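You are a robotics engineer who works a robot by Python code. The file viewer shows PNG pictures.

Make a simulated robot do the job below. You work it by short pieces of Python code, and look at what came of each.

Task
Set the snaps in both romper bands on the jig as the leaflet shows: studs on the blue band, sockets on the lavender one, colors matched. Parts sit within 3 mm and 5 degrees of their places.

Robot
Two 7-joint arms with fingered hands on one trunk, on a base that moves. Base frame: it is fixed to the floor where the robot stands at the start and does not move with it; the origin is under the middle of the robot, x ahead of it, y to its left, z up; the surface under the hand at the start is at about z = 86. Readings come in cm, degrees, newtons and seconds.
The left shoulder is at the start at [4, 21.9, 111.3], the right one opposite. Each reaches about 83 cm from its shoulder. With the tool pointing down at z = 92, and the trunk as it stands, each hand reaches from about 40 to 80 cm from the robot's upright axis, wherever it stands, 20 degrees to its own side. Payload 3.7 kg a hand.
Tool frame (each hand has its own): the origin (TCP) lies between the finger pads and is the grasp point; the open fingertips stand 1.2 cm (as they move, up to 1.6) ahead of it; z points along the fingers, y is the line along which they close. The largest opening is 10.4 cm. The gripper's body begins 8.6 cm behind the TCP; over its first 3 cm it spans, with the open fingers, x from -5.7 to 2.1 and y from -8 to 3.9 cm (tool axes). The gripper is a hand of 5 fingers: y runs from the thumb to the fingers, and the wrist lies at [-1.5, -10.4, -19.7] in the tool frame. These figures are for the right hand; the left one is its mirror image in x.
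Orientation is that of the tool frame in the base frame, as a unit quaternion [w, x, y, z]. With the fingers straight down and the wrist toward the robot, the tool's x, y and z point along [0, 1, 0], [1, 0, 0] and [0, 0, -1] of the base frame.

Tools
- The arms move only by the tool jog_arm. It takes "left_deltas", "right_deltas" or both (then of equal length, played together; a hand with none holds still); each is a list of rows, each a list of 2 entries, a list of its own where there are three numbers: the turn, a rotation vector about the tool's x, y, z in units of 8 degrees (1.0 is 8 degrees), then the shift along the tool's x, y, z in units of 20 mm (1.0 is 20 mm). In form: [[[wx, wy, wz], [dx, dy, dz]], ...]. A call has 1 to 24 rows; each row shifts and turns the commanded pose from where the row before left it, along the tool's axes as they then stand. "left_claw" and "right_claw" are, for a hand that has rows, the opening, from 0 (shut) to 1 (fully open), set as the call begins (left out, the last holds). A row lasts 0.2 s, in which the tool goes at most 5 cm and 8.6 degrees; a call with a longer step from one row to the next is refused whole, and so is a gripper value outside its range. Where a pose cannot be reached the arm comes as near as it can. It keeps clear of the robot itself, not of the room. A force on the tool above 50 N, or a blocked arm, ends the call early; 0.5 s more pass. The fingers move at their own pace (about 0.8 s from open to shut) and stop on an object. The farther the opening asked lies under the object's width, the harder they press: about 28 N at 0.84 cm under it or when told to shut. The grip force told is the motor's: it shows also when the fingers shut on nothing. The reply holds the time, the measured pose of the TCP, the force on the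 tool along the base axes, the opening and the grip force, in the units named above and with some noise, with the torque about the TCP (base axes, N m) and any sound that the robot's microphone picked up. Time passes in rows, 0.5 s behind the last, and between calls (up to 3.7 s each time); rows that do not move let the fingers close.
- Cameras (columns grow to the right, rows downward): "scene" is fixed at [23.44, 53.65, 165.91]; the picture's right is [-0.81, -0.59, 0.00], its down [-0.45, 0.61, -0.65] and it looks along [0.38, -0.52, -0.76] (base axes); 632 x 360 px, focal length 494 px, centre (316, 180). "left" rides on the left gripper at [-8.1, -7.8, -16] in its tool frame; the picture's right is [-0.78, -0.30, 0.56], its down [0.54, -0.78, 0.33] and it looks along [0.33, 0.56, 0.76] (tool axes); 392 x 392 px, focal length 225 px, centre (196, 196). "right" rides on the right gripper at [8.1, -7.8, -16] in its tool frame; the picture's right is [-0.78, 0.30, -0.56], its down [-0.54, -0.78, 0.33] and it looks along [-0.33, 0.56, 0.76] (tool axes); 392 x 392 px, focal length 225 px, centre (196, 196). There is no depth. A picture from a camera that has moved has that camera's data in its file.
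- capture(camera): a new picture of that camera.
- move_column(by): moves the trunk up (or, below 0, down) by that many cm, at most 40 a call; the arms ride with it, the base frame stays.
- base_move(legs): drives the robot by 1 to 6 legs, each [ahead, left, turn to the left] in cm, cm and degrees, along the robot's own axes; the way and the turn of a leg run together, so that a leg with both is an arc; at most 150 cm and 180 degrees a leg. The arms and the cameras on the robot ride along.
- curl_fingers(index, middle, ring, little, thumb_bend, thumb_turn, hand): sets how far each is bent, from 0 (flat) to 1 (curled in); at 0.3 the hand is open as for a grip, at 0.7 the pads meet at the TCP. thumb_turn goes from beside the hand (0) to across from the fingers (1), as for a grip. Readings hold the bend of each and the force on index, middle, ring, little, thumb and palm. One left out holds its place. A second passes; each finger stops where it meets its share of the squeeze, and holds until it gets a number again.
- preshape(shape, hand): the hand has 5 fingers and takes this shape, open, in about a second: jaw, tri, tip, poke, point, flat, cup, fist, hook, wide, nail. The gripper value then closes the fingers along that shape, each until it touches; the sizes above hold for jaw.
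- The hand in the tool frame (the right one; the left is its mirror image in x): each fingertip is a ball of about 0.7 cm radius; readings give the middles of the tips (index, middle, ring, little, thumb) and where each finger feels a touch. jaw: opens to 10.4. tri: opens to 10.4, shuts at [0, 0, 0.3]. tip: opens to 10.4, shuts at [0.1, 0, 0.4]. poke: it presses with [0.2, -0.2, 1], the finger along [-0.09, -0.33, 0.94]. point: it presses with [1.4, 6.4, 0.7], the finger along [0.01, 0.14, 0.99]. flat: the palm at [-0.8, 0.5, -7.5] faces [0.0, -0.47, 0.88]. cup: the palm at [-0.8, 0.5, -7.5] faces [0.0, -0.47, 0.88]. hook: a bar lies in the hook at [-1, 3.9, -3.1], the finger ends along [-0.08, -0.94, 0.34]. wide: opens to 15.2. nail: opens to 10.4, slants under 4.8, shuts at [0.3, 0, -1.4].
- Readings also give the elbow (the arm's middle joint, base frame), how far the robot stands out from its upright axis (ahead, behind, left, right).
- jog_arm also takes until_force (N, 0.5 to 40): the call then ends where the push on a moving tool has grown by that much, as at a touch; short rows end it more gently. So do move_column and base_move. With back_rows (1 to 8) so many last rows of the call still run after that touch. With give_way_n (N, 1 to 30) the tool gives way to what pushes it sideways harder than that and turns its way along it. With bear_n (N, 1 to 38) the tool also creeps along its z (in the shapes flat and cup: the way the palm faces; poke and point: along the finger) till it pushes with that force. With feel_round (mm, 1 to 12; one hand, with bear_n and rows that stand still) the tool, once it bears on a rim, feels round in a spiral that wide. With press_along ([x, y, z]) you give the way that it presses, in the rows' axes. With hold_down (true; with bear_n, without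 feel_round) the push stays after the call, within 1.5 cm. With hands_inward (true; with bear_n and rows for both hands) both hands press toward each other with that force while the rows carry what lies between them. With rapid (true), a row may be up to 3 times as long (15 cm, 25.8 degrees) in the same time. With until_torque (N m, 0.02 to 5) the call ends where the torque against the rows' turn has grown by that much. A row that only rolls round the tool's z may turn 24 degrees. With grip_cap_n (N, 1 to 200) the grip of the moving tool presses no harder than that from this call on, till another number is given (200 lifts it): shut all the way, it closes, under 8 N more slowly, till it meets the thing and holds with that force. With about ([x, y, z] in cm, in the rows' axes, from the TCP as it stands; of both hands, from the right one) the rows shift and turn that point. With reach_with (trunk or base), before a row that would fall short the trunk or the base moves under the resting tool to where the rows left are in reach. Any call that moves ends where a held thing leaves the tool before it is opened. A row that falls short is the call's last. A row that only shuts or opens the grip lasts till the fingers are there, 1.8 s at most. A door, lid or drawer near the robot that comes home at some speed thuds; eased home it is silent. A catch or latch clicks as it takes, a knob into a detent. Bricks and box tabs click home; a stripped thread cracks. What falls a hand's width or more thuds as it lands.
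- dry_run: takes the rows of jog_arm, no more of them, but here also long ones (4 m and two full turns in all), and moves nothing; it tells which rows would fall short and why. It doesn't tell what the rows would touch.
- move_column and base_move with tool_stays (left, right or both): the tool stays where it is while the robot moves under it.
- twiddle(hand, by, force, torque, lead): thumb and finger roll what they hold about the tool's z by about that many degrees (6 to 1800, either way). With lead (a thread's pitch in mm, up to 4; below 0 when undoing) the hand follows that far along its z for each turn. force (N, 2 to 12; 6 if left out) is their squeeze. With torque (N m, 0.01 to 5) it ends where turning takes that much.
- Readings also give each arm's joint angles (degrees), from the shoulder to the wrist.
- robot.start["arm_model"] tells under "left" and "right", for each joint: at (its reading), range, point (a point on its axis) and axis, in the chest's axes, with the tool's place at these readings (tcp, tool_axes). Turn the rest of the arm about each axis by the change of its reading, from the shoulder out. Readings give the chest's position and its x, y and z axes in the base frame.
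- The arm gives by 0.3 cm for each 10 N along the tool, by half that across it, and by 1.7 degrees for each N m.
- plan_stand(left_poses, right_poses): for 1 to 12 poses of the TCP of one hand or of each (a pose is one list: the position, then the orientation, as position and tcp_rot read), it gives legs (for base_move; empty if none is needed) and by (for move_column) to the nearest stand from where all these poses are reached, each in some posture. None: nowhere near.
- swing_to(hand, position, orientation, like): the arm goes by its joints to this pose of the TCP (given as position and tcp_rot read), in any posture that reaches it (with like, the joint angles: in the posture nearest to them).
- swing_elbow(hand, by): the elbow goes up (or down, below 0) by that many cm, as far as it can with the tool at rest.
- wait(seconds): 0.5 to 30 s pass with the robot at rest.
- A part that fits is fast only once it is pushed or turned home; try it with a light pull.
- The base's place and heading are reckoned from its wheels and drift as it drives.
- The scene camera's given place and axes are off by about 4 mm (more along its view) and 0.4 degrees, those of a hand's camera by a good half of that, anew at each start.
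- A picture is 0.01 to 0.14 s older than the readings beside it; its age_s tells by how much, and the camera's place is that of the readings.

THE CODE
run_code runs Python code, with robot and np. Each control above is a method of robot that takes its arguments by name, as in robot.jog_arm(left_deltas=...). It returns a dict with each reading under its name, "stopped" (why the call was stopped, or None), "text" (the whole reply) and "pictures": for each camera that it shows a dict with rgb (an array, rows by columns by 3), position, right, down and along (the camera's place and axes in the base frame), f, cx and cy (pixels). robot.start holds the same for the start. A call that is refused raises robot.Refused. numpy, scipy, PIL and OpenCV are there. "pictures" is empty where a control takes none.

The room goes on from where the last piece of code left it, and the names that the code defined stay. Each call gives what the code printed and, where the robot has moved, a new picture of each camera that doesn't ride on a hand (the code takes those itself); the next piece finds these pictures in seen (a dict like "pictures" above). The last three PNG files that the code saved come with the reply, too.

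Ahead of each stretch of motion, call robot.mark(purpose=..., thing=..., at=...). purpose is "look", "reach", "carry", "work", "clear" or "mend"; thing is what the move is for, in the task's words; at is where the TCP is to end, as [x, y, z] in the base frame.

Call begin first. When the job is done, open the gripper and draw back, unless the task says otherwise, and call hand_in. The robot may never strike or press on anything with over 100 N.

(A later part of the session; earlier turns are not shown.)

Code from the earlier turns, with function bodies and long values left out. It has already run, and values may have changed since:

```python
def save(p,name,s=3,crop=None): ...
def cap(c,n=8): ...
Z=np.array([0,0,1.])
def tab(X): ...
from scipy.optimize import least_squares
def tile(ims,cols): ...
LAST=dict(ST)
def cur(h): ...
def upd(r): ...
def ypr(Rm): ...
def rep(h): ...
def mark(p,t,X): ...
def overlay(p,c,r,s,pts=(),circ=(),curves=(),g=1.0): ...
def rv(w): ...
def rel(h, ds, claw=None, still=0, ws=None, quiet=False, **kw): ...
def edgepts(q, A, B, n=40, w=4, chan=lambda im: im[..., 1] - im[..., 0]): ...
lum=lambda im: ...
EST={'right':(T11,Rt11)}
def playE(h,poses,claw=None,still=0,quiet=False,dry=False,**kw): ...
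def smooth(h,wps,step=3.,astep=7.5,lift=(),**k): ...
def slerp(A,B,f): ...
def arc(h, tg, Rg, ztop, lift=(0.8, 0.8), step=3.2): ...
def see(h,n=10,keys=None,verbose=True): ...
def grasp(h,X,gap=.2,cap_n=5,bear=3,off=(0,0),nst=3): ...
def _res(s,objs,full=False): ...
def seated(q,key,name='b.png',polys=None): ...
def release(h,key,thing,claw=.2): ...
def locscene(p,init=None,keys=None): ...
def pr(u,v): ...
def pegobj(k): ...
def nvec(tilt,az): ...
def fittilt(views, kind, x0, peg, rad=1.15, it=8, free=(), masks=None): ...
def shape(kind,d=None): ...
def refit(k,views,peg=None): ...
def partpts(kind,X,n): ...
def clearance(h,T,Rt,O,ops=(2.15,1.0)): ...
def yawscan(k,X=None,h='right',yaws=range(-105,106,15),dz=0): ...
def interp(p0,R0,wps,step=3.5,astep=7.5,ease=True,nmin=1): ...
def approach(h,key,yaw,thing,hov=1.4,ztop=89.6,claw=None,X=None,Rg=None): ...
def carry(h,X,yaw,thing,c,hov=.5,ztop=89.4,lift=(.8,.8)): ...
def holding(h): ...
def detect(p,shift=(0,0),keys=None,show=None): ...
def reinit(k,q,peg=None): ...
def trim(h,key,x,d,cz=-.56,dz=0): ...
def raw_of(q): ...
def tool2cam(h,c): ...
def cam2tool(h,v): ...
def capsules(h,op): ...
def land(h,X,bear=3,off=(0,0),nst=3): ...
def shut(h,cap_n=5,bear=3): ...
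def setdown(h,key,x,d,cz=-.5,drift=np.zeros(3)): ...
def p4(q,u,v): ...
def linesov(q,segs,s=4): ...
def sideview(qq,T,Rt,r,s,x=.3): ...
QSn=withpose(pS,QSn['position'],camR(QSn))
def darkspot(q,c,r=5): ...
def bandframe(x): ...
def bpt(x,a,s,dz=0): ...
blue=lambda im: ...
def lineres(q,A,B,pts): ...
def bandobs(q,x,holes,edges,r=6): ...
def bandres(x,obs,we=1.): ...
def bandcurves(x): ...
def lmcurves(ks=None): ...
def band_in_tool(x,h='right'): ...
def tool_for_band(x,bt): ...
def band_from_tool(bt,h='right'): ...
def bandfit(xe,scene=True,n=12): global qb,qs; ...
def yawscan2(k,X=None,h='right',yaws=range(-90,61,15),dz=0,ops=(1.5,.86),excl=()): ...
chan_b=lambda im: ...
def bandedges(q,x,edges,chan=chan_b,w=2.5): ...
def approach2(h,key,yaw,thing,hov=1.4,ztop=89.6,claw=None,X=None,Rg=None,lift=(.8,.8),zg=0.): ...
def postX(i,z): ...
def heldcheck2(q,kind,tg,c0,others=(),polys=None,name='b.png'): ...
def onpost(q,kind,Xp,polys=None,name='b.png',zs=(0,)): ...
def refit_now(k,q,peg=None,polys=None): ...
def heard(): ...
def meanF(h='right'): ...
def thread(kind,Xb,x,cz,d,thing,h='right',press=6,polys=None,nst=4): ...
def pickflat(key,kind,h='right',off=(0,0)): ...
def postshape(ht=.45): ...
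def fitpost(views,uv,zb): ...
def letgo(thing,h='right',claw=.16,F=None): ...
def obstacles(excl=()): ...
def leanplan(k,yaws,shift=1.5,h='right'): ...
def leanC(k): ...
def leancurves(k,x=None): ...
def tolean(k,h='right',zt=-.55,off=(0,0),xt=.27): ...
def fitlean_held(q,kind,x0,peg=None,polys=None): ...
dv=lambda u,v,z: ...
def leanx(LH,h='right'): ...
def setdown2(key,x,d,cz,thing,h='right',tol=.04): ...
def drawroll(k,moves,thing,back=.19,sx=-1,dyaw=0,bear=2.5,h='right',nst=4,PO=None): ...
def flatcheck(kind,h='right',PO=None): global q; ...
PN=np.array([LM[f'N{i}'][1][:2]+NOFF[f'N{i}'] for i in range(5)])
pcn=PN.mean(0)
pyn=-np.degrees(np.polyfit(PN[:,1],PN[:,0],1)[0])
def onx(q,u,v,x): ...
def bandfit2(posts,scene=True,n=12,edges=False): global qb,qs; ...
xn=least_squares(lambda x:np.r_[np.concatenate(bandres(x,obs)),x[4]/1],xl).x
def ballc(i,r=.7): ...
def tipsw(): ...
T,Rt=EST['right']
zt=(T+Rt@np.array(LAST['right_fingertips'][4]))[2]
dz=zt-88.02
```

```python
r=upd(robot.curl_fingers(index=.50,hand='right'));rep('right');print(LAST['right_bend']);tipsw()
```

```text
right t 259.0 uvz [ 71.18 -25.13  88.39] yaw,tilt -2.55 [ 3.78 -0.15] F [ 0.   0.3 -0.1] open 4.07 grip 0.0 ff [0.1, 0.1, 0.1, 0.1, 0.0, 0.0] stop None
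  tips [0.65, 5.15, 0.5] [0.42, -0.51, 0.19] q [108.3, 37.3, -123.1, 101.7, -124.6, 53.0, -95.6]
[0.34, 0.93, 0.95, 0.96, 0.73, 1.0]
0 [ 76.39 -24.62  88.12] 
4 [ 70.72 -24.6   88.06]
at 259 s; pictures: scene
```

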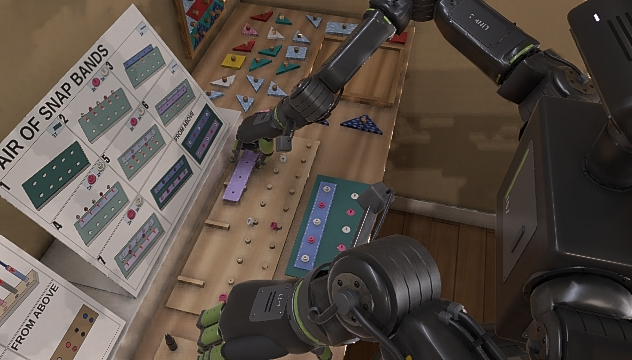

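```python
r=upd(robot.curl_fingers(index=.49,thumb_bend=.735,hand='right'));rep('right');print(LAST['right_bend']);tipsw()
```

```text
right t 259.9 uvz [ 71.18 -25.13  88.39] yaw,tilt -2.55 [ 3.78 -0.15] F [0.1 0.7 0.1] open 3.74 grip 0.0 ff [0.1, 0.0, 0.1, 0.0, 0.1, 0.0] stop None
  tips [0.65, 5.15, 0.5] [0.56, -0.12, 0.04] q [108.3, 37.3, -123.1, 101.7, -124.6, 53.0, -95.6]
[0.34, 0.93, 0.95, 0.96, 0.73, 1.0]
0 [ 76.39 -24.62  88.12] 
4 [ 71.1  -24.48  88.23]
at 260 s; pictures: scene
```

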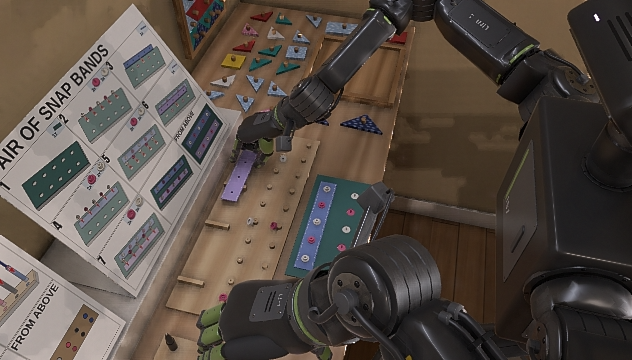

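```python
r=rel('right',[[0,0,.19]],ws=[[-1.6,0,0]],still=0)
r=upd(robot.curl_fingers(index=.58,hand='right'));rep('right');print(LAST['right_bend'])
q=see('right',n=10);tipsw()
```

```text
right t 260.4 uvz [ 71.19 -25.09  88.12] yaw,tilt -2.55 [ 5.33 -0.23] F [-0.4  1.5  0.2] open 3.71 grip 0.0 ff [0.1, 0.1, 0.0, 0.0, 0.0, 0.1] stop None
  tips [0.65, 5.15, 0.5] [0.56, -0.12, 0.04] q [107.7, 37.7, -123.2, 102.7, -127.8, 53.2, -93.4]
  >> right joints allow a turn about the tool's z of: [150.0, -30.0]
right t 261.7 uvz [ 71.18 -25.05  88.14] yaw,tilt -2.39 [ 5.33 -0.23] F [-0.2 -0.5  1.2] open 3.3 grip 1.0 ff [1.4, 0.0, 0.1, 0.1, 1.6, 0.0] stop None
  tips [0.72, 4.63, 0.62] [0.63, 0.04, -0.07] q [107.7, 37.7, -123.2, 102.7, -127.8, 53.2, -93.4]
  >> right_touch: [[0.65, 4.11, 0.28], -, -, -, [0.67, 0.65, 0.05]]
[0.36, 0.93, 0.95, 0.96, 0.74, 1.0]
see [ 71.256 -25.104  88.087] -2.46 [ 5.28 -0.33] vs expected [ 0.06 -0.06 -0.19] n 6 med 0.18 bad ['q6']
0 [ 75.95 -24.59  87.9 ] (array([ 75.4 , -24.63,  88.19]), 'angle', np.float64(-28.0))
4 [ 71.32 -24.48  88.16] (array([ 71.94, -24.46,  88.1 ]), 'angle', np.float64(6.0))
at 262 s; pictures: scene
```

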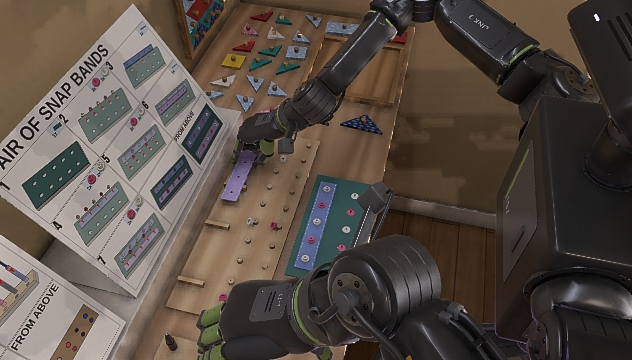

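```python
ps=cap('scene',10);qs=dict(QSn);qs['rgb']=ps['rgb']
x0=xn.copy();x0[0]+=.45
obs=bandobs(q,x0,(8.4,4.2,0),[])+bandobs(qs,x0,(8.4,4.2,0),[],r=4)
xl=least_squares(lambda x:np.r_[np.concatenate(bandres(x,obs)),x[4]/1],x0).x
print(xl.round(3),[a.round(1) for a in bandres(xl,obs)])
save(tile([overlay(q,(196,196),196,2,curves=bandcurves(xl)),overlay(q,(190,212),45,9,curves=bandcurves(xl),circ=[(ballc(0),.7,(255,255,0)),(ballc(4),.7,(255,255,0))],g=.7),overlay(qs,(242,170),40,10,curves=bandcurves(xl),g=.7)],2),'b.png',1)
```

```text
[ 73.64  -24.452  88.054   0.486   0.      0.375] [array([-0.3, -0.3]), array([0.2, 0.3]), array([0.3, 0.2]), array([ 0.1, -0. ]), array([-0.4,  0.6]), array([-0.8,  0.4])]
at 262 s; pictures: b.png
```

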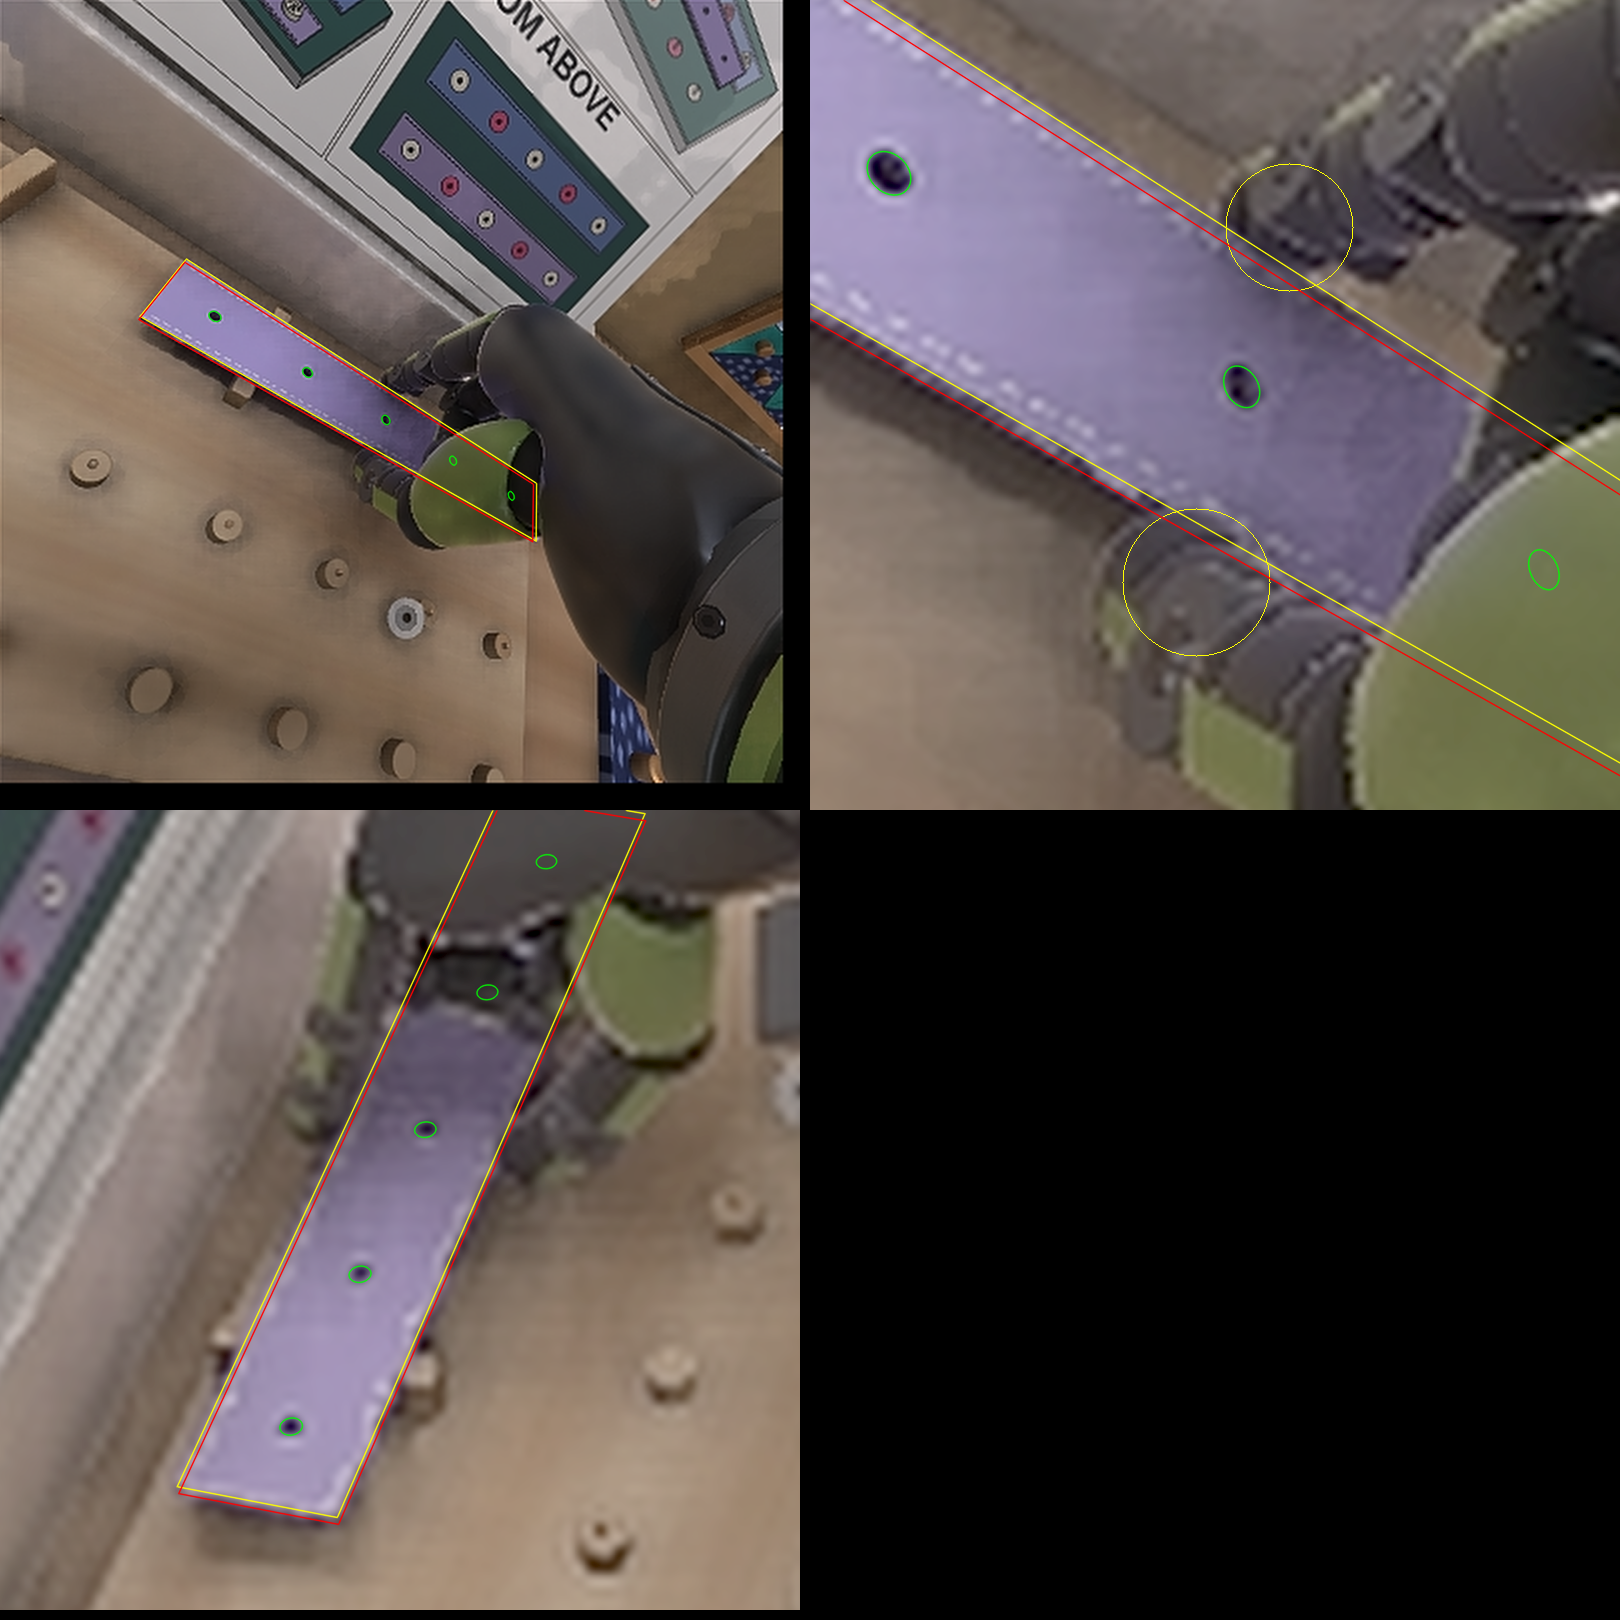

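```python
BTL=band_in_tool(xl);print(BTL[0].round(2))
tg,Rg=tool_for_band([*pcn,88.9,pyn,0,0],BTL);print(tab(tg),ypr(Rg))
mark('carry','lavender band',tg)
T,Rt=EST['right']
r=playE('right',[(T+Z*d,Rt) for d in (.1,.3,.6,.9,1.1)],still=1)
xe,xn=bandfit2(None,scene=(8.4,4.2,0));tipsw()
```

```text
[0.75 2.34 0.25]
[ 46.98964269 -13.71438168  88.93730353] (np.float64(-3.42), array([ 5.27, -0.8 ]))
right t 263.0 uvz [ 71.18 -25.05  89.24] yaw,tilt -2.39 [ 5.33 -0.23] F [0.1 0.4 0. ] open 3.22 grip 1.0 ff [1.7, 0.0, 0.1, 0.0, 1.5, 0.1] stop None
  tips [0.58, 4.72, 0.65] [0.58, 0.12, -0.03] q [109.0, 38.0, -122.8, 103.2, -126.2, 53.9, -94.6]
  >> right_touch: [[0.74, 4.09, 0.43], -, -, -, [0.53, 0.69, 0.16]]
  >> right joints allow a turn about the tool's z of: [150.0, -30.0]
see [ 71.178 -25.072  89.176] -2.49 [ 5.33 -0.27] vs expected [-0.08  0.03 -0.01] n 7 med 0.07 bad []
rigid [ 7.3562e+01 -2.4421e+01  8.9145e+01  4.6500e-01  4.6000e-02  4.3600e-01] fit [ 7.3665e+01 -2.4402e+01  8.9106e+01 -5.6200e-01  4.6000e-02 -9.8500e-01] [array([ 0.2, -0.1]), array([-0.1, -0.2]), array([0.1, 0.1]), array([0.7, 0.5]), array([0.1, 0.5]), array([-0.3, -0.2])]
0 [ 75.96 -24.7   88.97] (array([ 75.32, -24.51,  89.13]), 'angle', np.float64(-14.0))
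4 [ 71.32 -24.5   89.22] (array([ 71.9 , -24.57,  89.08]), 'angle', np.float64(13.0))
at 263 s; pictures: scene, b.png
```

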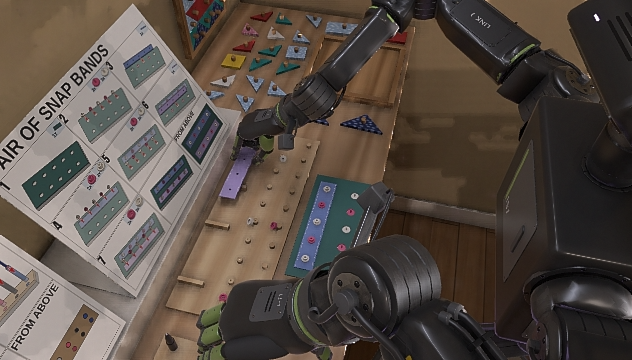

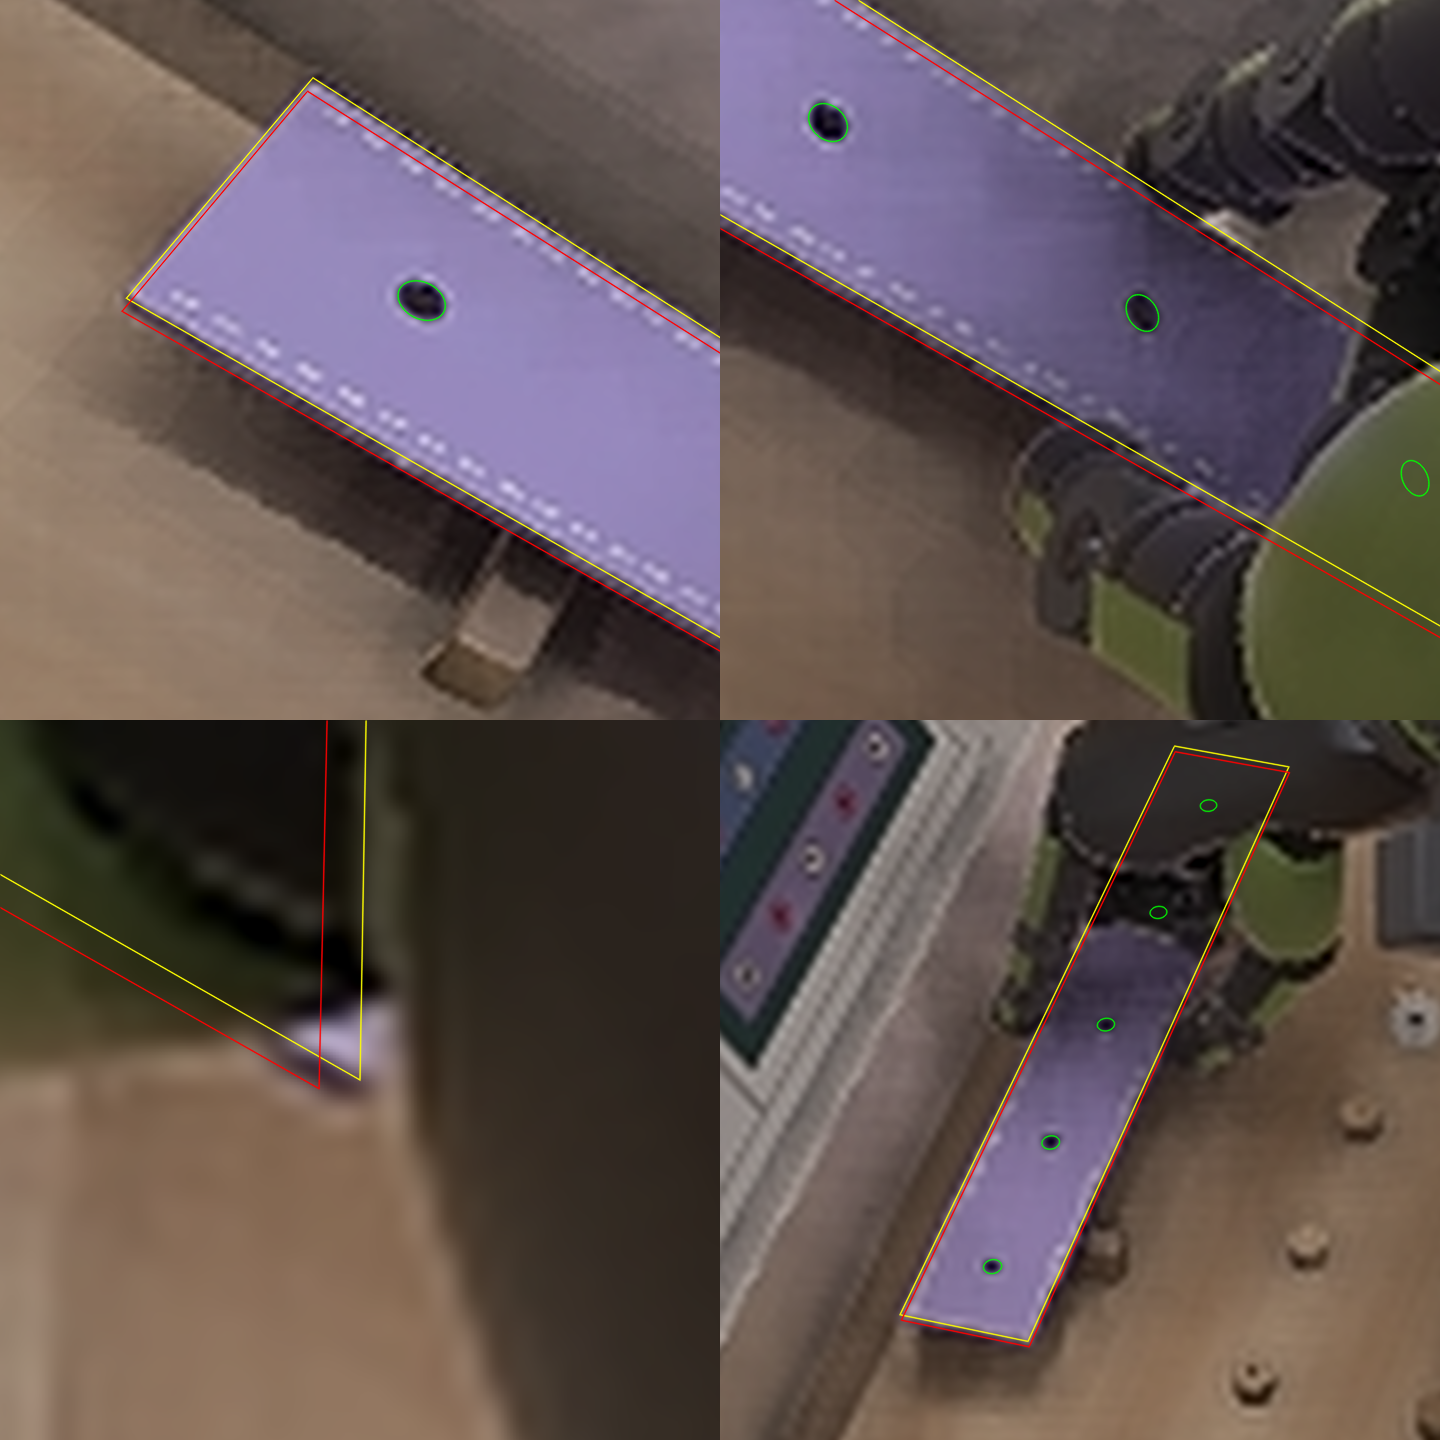

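```python
BTL=band_in_tool(xn)
tg,Rg=tool_for_band([*pcn,88.95,pyn,0,0],BTL);print(tab(tg),ypr(Rg))
T,Rt=EST['right']
def eased(T,Rt,tg,Rg,n,lift):
    out=[]
    for i in range(1,n+1):
        t=i/n;s=t*t*(3-2*t);out.append((T+(tg-T)*s+Z*lift*np.sin(np.pi*t)**1.0*(1 if t<1 else 0),slerp(Rt,Rg,s)))
    return out
ps_=eased(T,Rt,tg,Rg,17,1.5)
print(playE('right',ps_+[(tg-Z*.9,Rg)],dry=True))
print([tab(p).round(1).tolist() for p,_ in ps_])
```

```text
[ 46.89791118 -13.77760231  89.01000645] (np.float64(-2.53), array([5.29, 0.71]))
every row is in reach
right fingertips at the last pose, as now bent (base frame): [[53.0, 6.9, 88.0], [48.2, 3.5, 92.8], [48.4, 1.8, 93.6], [48.6, 0.7, 94.2], [48.6, 5.3, 88.2]]
[[70.9, -25.0, 89.4], [70.2, -24.6, 89.7], [69.2, -24.1, 90.0], [67.8, -23.5, 90.2], [66.1, -22.7, 90.3], [64.2, -21.8, 90.5], [62.2, -20.9, 90.6], [60.1, -19.9, 90.6], [58.0, -18.9, 90.6], [55.9, -17.9, 90.5], [53.8, -17.0, 90.4], [52.0, -16.1, 90.2], [50.3, -15.4, 90.0], [48.9, -14.7, 89.8], [47.8, -14.2, 89.6], [47.1, -13.9, 89.3], [46.9, -13.8, 89.0]]
at 263 s; pictures: scene
```

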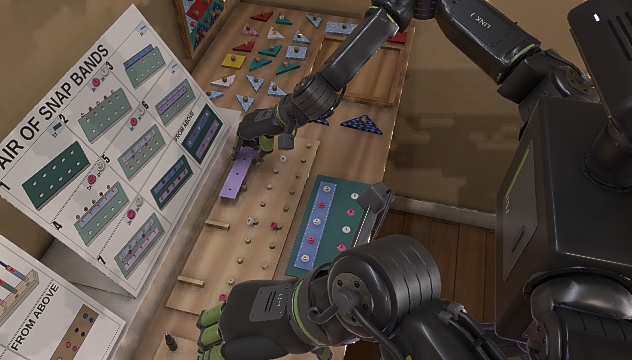

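```python
mark('carry','lavender band',tg)
r=playE('right',ps_,still=1)
xe,xn=bandfit2(PN,scene=(8.4,4.2,0));tipsw()
```

```text
right t 267.0 uvz [ 47.1  -13.54  89.  ] yaw,tilt -2.9 [5.25 0.51] F [-0.5  0.1 -1.2] open 3.22 grip 1.8 ff [1.7, 0.1, 0.1, 0.0, 1.6, 0.1] stop None
  tips [0.58, 4.72, 0.65] [0.58, 0.12, -0.03] q [106.9, 18.3, -114.8, 143.8, -129.5, 92.6, -47.2]
  >> right_touch: [[0.71, 4.1, 0.36], -, -, -, [0.54, 0.74, 0.04]]
  >> right joints allow a turn about the tool's z of: [270.0, 0.0]
see [ 47.008 -13.554  88.943] -2.81 [5.27 0.58] vs expected [ 0.11  0.22 -0.07] n 12 med 0.09 bad []
rigid [ 4.9498e+01 -1.2894e+01  8.8881e+01 -8.0000e-01 -2.8000e-02 -1.0300e-01] fit [ 4.9519e+01 -1.2891e+01  8.8821e+01 -8.5800e-01 -2.8000e-02  8.7000e-02] [array([ 1.7, -1.1]), array([0.9, 0.2]), array([-0.1,  0.3]), array([4.2, 8.9]), array([-0.2,  0.6]), array([-0.4, -0.1])]
holes-posts [[0.16, 0.2, 0.46], [0.17, 0.23, 0.45], [0.15, 0.2, 0.44], [0.12, 0.23, 0.44], [0.06, 0.2, 0.43]]
0 [ 51.79 -13.2   88.74] (array([ 51.15, -13.04,  88.97]), 'angle', np.float64(-20.0))
4 [ 47.15 -12.98  88.99] (array([ 47.77, -13.05,  88.98]), 'angle', np.float64(1.0))
at 267 s; pictures: scene, b.png
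```

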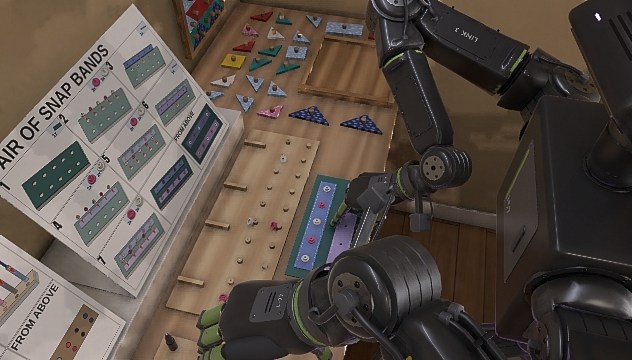

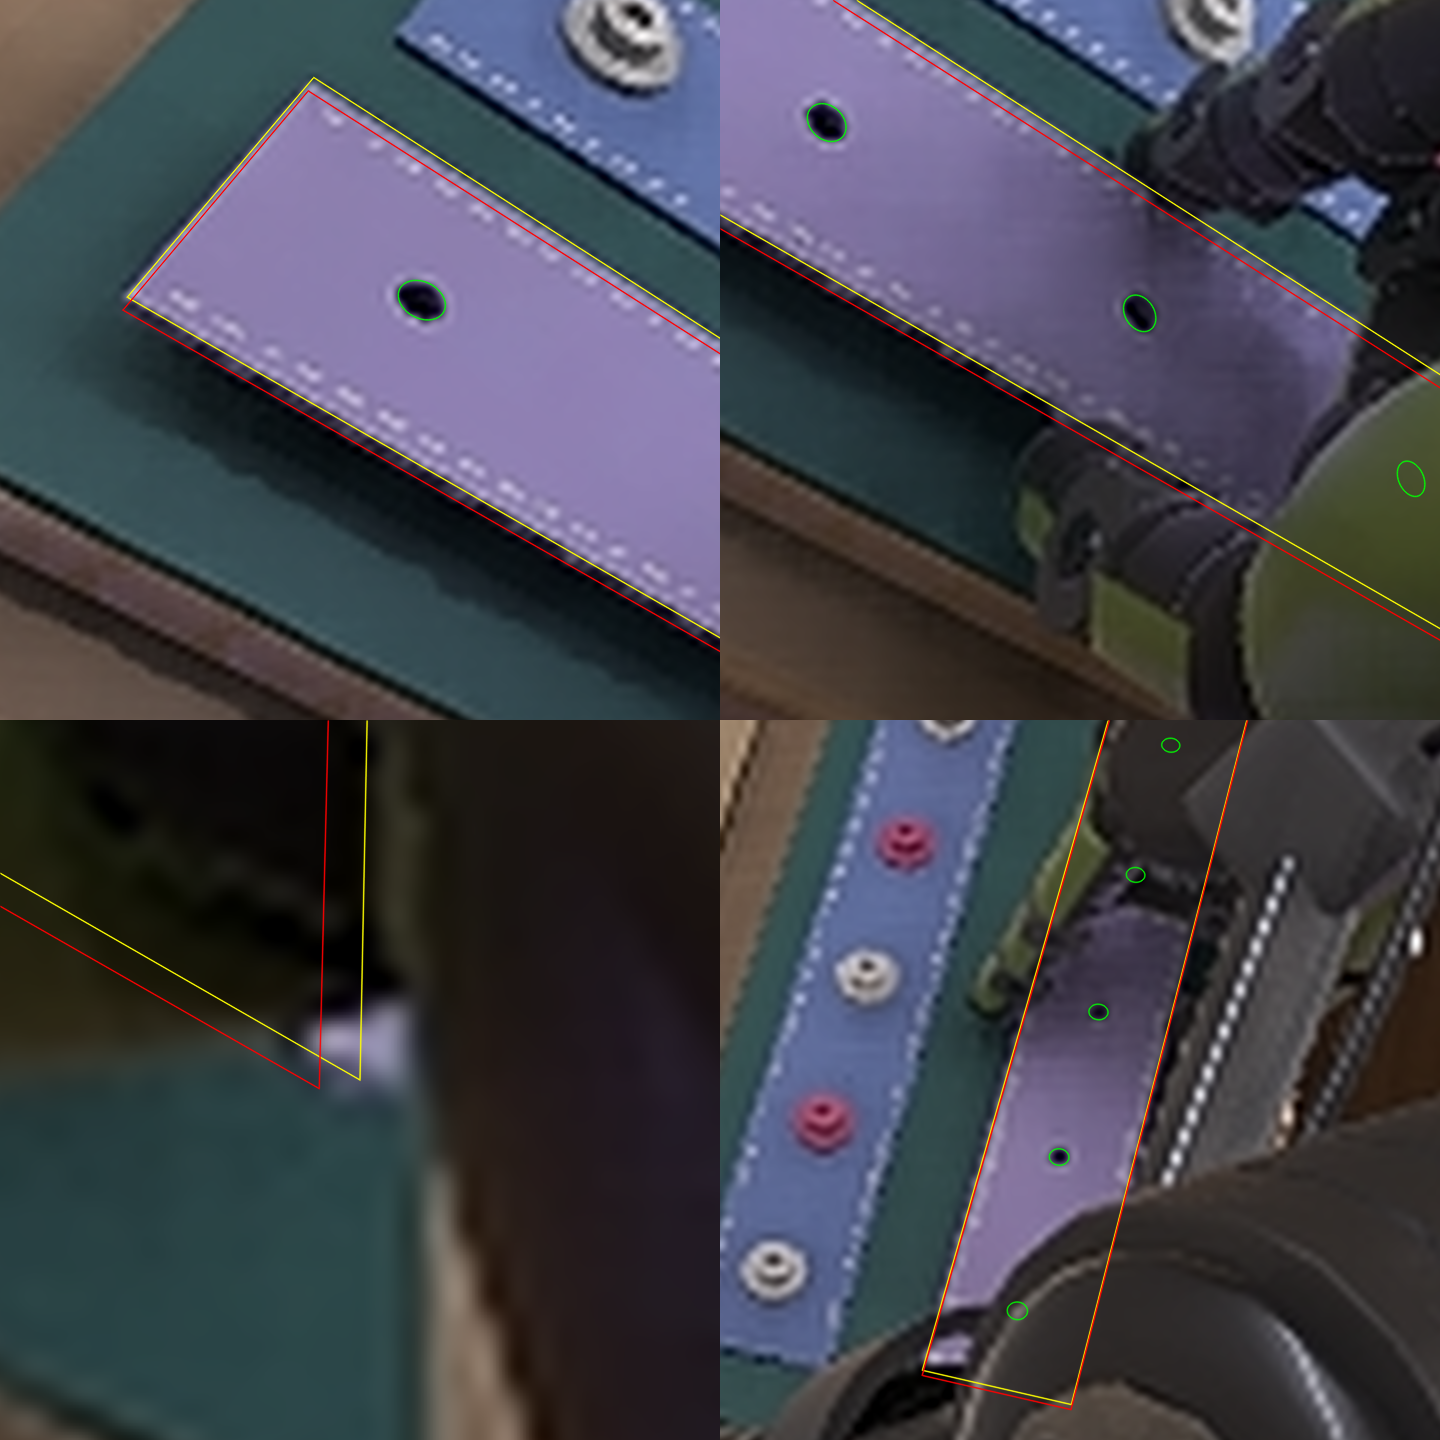

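```python
mark('carry','lavender band',EST['right'][0])
r=upd(robot.move_column(by=6,tool_stays='right'));rep('right')
xe,xn=bandfit2(PN,scene=(4.2,0));tipsw()
```

```text
right t 267.4 uvz [ 47.12 -13.53  89.  ] yaw,tilt -2.75 [5.19 0.62] F [ 0.   0.3 -0.3] open 3.22 grip 1.2 ff [1.7, 0.0, 0.0, 0.0, 1.6, 0.0] stop None
  tips [0.58, 4.72, 0.65] [0.58, 0.12, -0.03] q [106.9, 18.4, -114.8, 143.8, -129.5, 92.6, -47.3]
  >> right_touch: [[0.63, 4.1, 0.42], -, -, -, [0.62, 0.71, 0.05]]
  >> right hand out of reach, approached as far as the arm can: row 1
see [ 47.021 -13.552  88.945] -2.78 [5.26 0.58] vs expected [0.01 0.   0.  ] n 12 med 0.1 bad []
rigid [ 4.9510e+01 -1.2891e+01  8.8882e+01 -7.7200e-01 -3.8000e-02 -1.0500e-01] fit [ 4.9526e+01 -1.2880e+01  8.8837e+01 -7.7600e-01 -3.8000e-02 -4.5000e-02] [array([-0. , -0.2]), array([0.1, 0.3]), array([ 0. , -0.1]), array([-0. ,  0.5]), array([-0.1, -0.2])]
holes-posts [[0.16, 0.21, 0.45], [0.18, 0.24, 0.46], [0.16, 0.22, 0.46], [0.13, 0.24, 0.46], [0.08, 0.21, 0.47]]
0 [ 51.8  -13.19  88.74] (array([ 51.17, -13.12,  88.91]), 'angle', np.float64(-15.0))
4 [ 47.16 -12.98  88.99] (array([ 47.76, -12.97,  88.97]), 'angle', np.float64(2.0))
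at 267 s; pictures: scene, b.png
```

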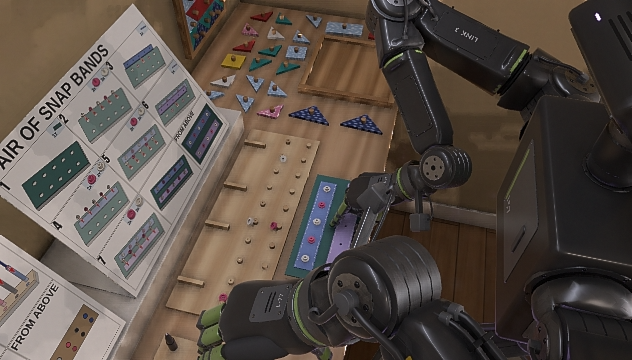

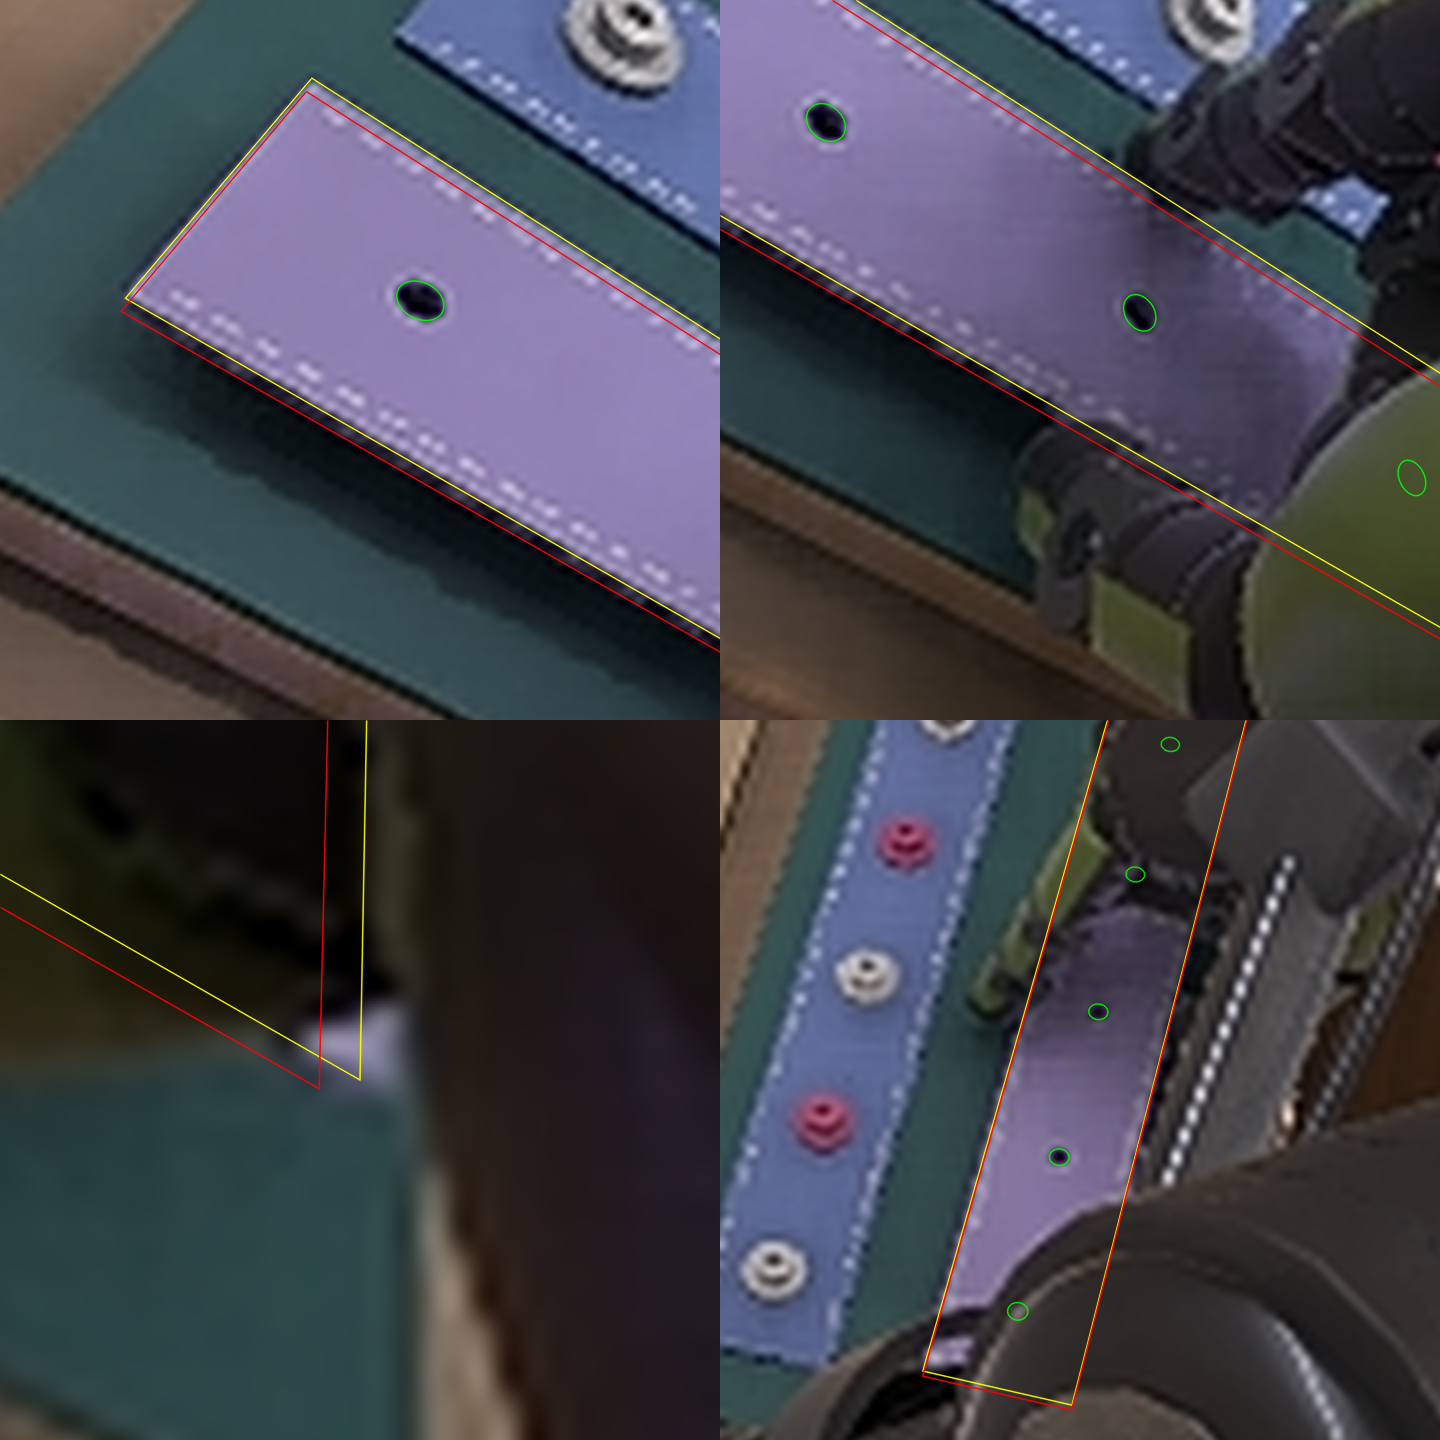

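```python
print([l for l in LAST['text'].split('\n') if 'trunk' in l or 'chest pos' in l])
BTL=band_in_tool(xn)
T,Rt=EST['right'];C=T+Rt@BTL[0]
Rg=Rt@rv(np.array([2.,0,0])) if False else None
```

```text
['trunk travel left (down, up): [-35.4, 11.7]', 'chest position: [15.99, -2.13, 111.85]']
at 267 s; pictures: none, as the robot has not moved
```

```python
Rg=Rt@rv([1.8,0,0]);Cg=C-Z*.12;tg=Cg-Rg@BTL[0];print(tab(tg),ypr(Rg))
mark('carry','lavender band',tg)
r=playE('right',[((T+tg)/2,slerp(Rt,Rg,.5)),(tg,Rg)],still=1)
xe,xn=bandfit2(PN,scene=(4.2,0));tipsw()
```

```text
[ 47.02574099 -13.55368256  88.90235461] (np.float64(-2.76), array([3.46, 0.67]))
right t 268.1 uvz [ 47.07 -13.57  88.87] yaw,tilt -2.67 [3.47 0.74] F [-0.1  0.1 -0.3] open 3.22 grip 1.2 ff [1.6, 0.2, 0.1, 0.0, 1.5, 0.1] stop None
  tips [0.58, 4.72, 0.65] [0.58, 0.12, -0.03] q [107.0, 19.5, -114.3, 143.1, -128.0, 90.9, -49.0]
  >> right_touch: [[0.72, 4.11, 0.43], -, -, -, [0.64, 0.71, 0.1]]
  >> right joints allow a turn about the tool's z of: [270.0, 0.0]
see [ 47.05  -13.591  88.937] -2.81 [3.59 0.64] vs expected [ 0.02 -0.04  0.03] n 11 med 0.08 bad []
rigid [ 4.9552e+01 -1.2919e+01  8.8757e+01 -8.0900e-01 -1.7080e+00 -8.0000e-03] fit [ 49.548 -12.919  88.757  -0.944  -1.708  -0.148] [array([0.3, 0. ]), array([-0.5,  0.2]), array([ 0.1, -0.4]), array([ 0.1, -0.9]), array([0.5, 0.7])]
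holes-posts [[0.2, 0.17, 0.36], [0.2, 0.2, 0.37], [0.17, 0.18, 0.38], [0.14, 0.2, 0.39], [0.07, 0.18, 0.4]]
0 [ 51.82 -13.24  88.59] (array([ 51.21, -13.07,  88.77]), 'angle', np.float64(-17.0))
4 [ 47.2  -13.02  88.98] (array([ 47.79, -12.99,  88.89]), 'angle', np.float64(9.0))
at 268 s; pictures: scene, b.png
```

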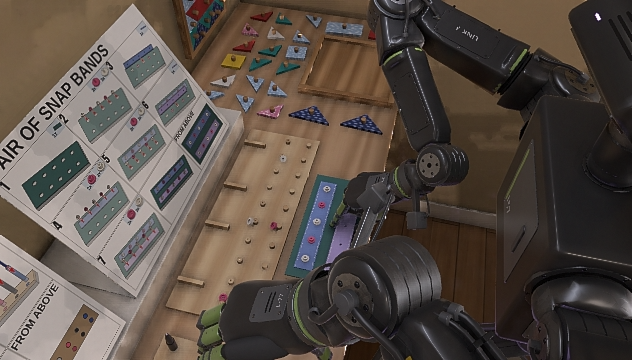

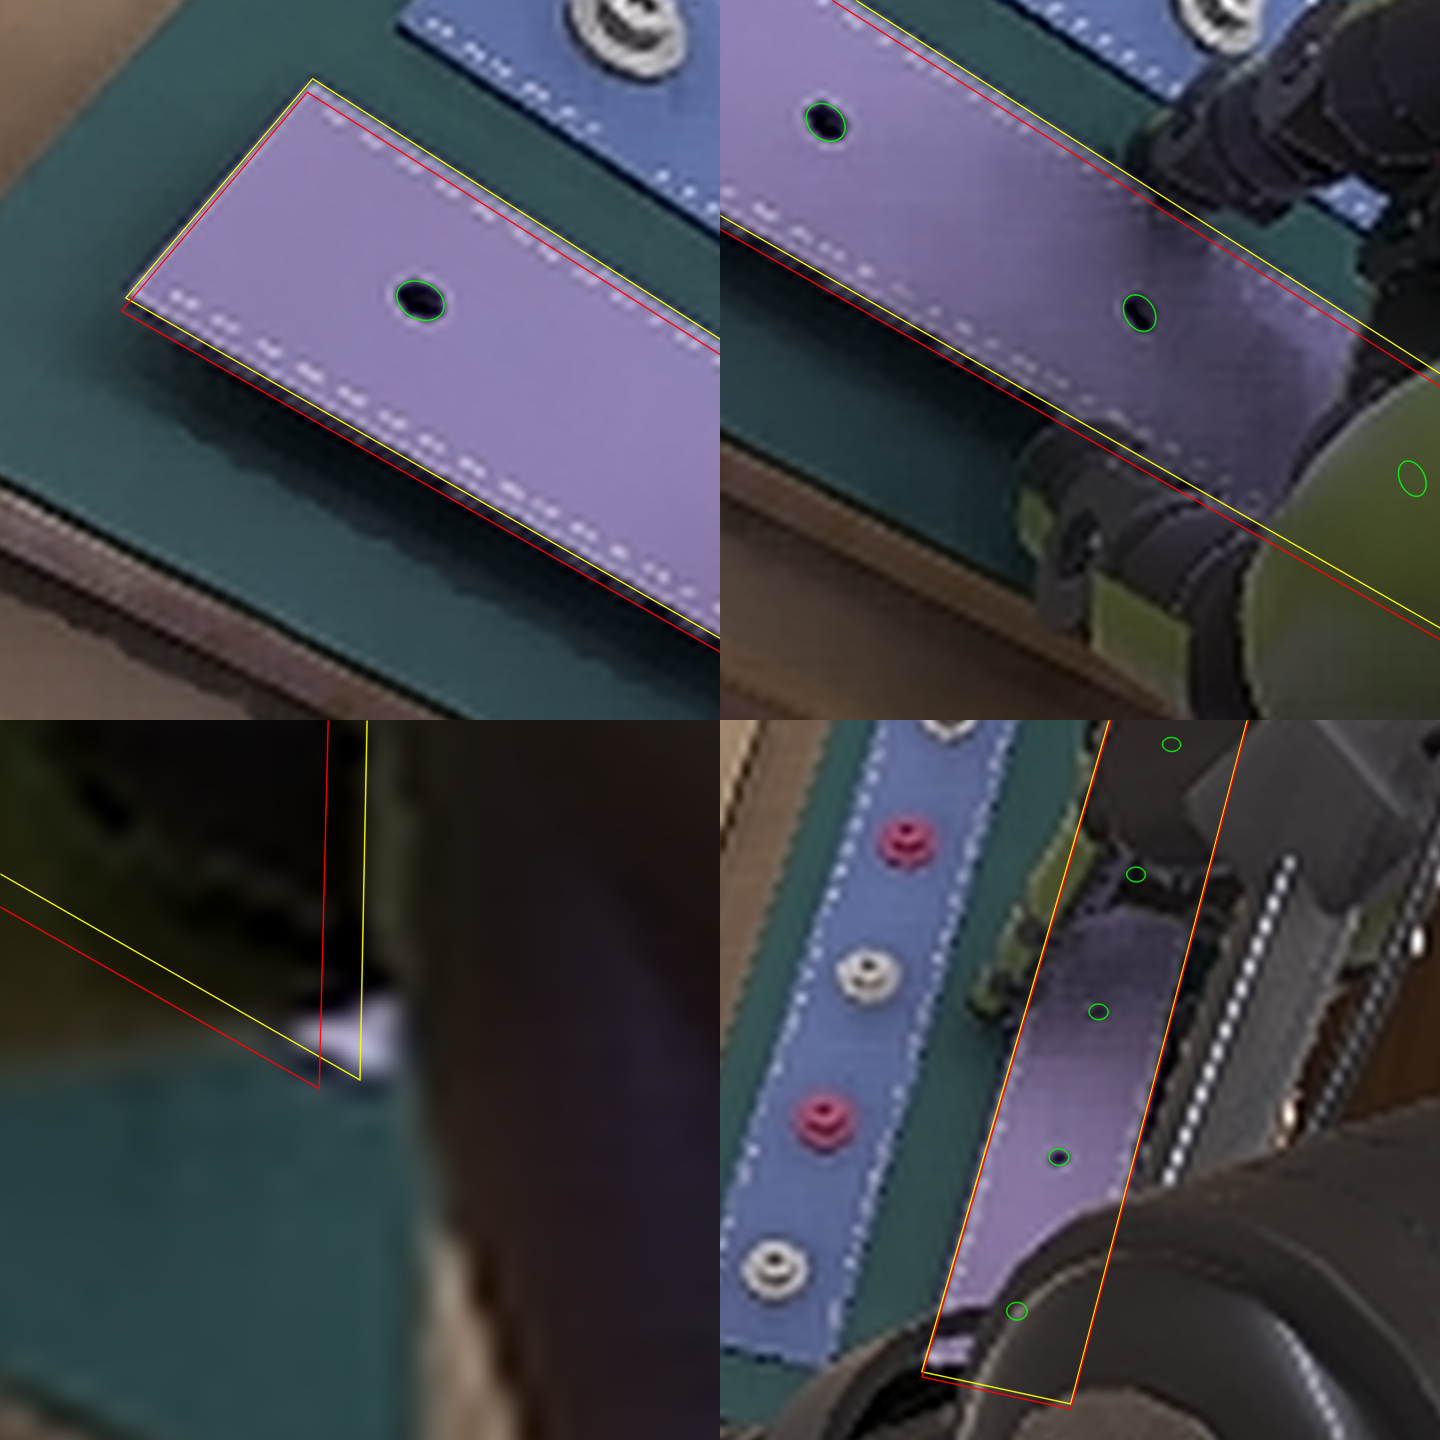

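```python
xm=(xe+xn)/2;BTL=band_in_tool(xm)
tg,Rg=tool_for_band([*pcn,xm[2]-.15,pyn,xm[4],0],BTL);T,Rt=EST['right'];print(tab(tg-T),ypr(Rg))
mark('carry','lavender band',tg)
r=playE('right',[((T+tg)/2,slerp(Rt,Rg,.5)),(tg,Rg)],still=1)
xe,xn=bandfit2(PN,scene=(4.2,0));tipsw()
```

```text
[-0.16111492 -0.20165553 -0.15096344] (np.float64(-2.45), array([3.59, 0.74]))
right t 269.2 uvz [ 46.79 -13.83  88.71] yaw,tilt -2.51 [3.31 0.78] F [ 0.8 -0.1  0.3] open 3.22 grip 1.2 ff [1.7, 0.0, 0.1, 0.1, 1.5, 0.0] stop None
  tips [0.58, 4.72, 0.65] [0.58, 0.12, -0.03] q [106.9, 20.0, -114.7, 143.6, -128.7, 90.6, -49.0]
  >> right_touch: [[0.63, 4.09, 0.4], -, -, -, [0.58, 0.73, 0.14]]
  >> right joints allow a turn about the tool's z of: [270.0, 0.0]
see [ 46.888 -13.837  88.717] -2.47 [3.44 0.82] vs expected [-0.   -0.04 -0.07] n 11 med 0.08 bad []
rigid [ 4.9383e+01 -1.3149e+01  8.8532e+01 -5.2100e-01 -1.8570e+00  7.8000e-02] fit [ 49.39  -13.152  88.527  -0.595  -1.857  -0.251] [array([ 0.1, -0.1]), array([0.1, 0.4]), array([ 0. , -0.5]), array([-0.1,  0.4]), array([0.8, 0.6])]
holes-posts [[-0.01, -0.06, 0.11], [0.02, -0.03, 0.13], [0.02, -0.06, 0.15], [0.0, -0.03, 0.17], [-0.03, -0.06, 0.19]]
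0 [ 51.66 -13.45  88.36] (array([ 51.02, -13.38,  88.57]), 'angle', np.float64(-18.0))
4 [ 47.03 -13.26  88.76] (array([ 47.65, -13.29,  88.63]), 'angle', np.float64(12.0))
at 269 s; pictures: scene, b.png
```

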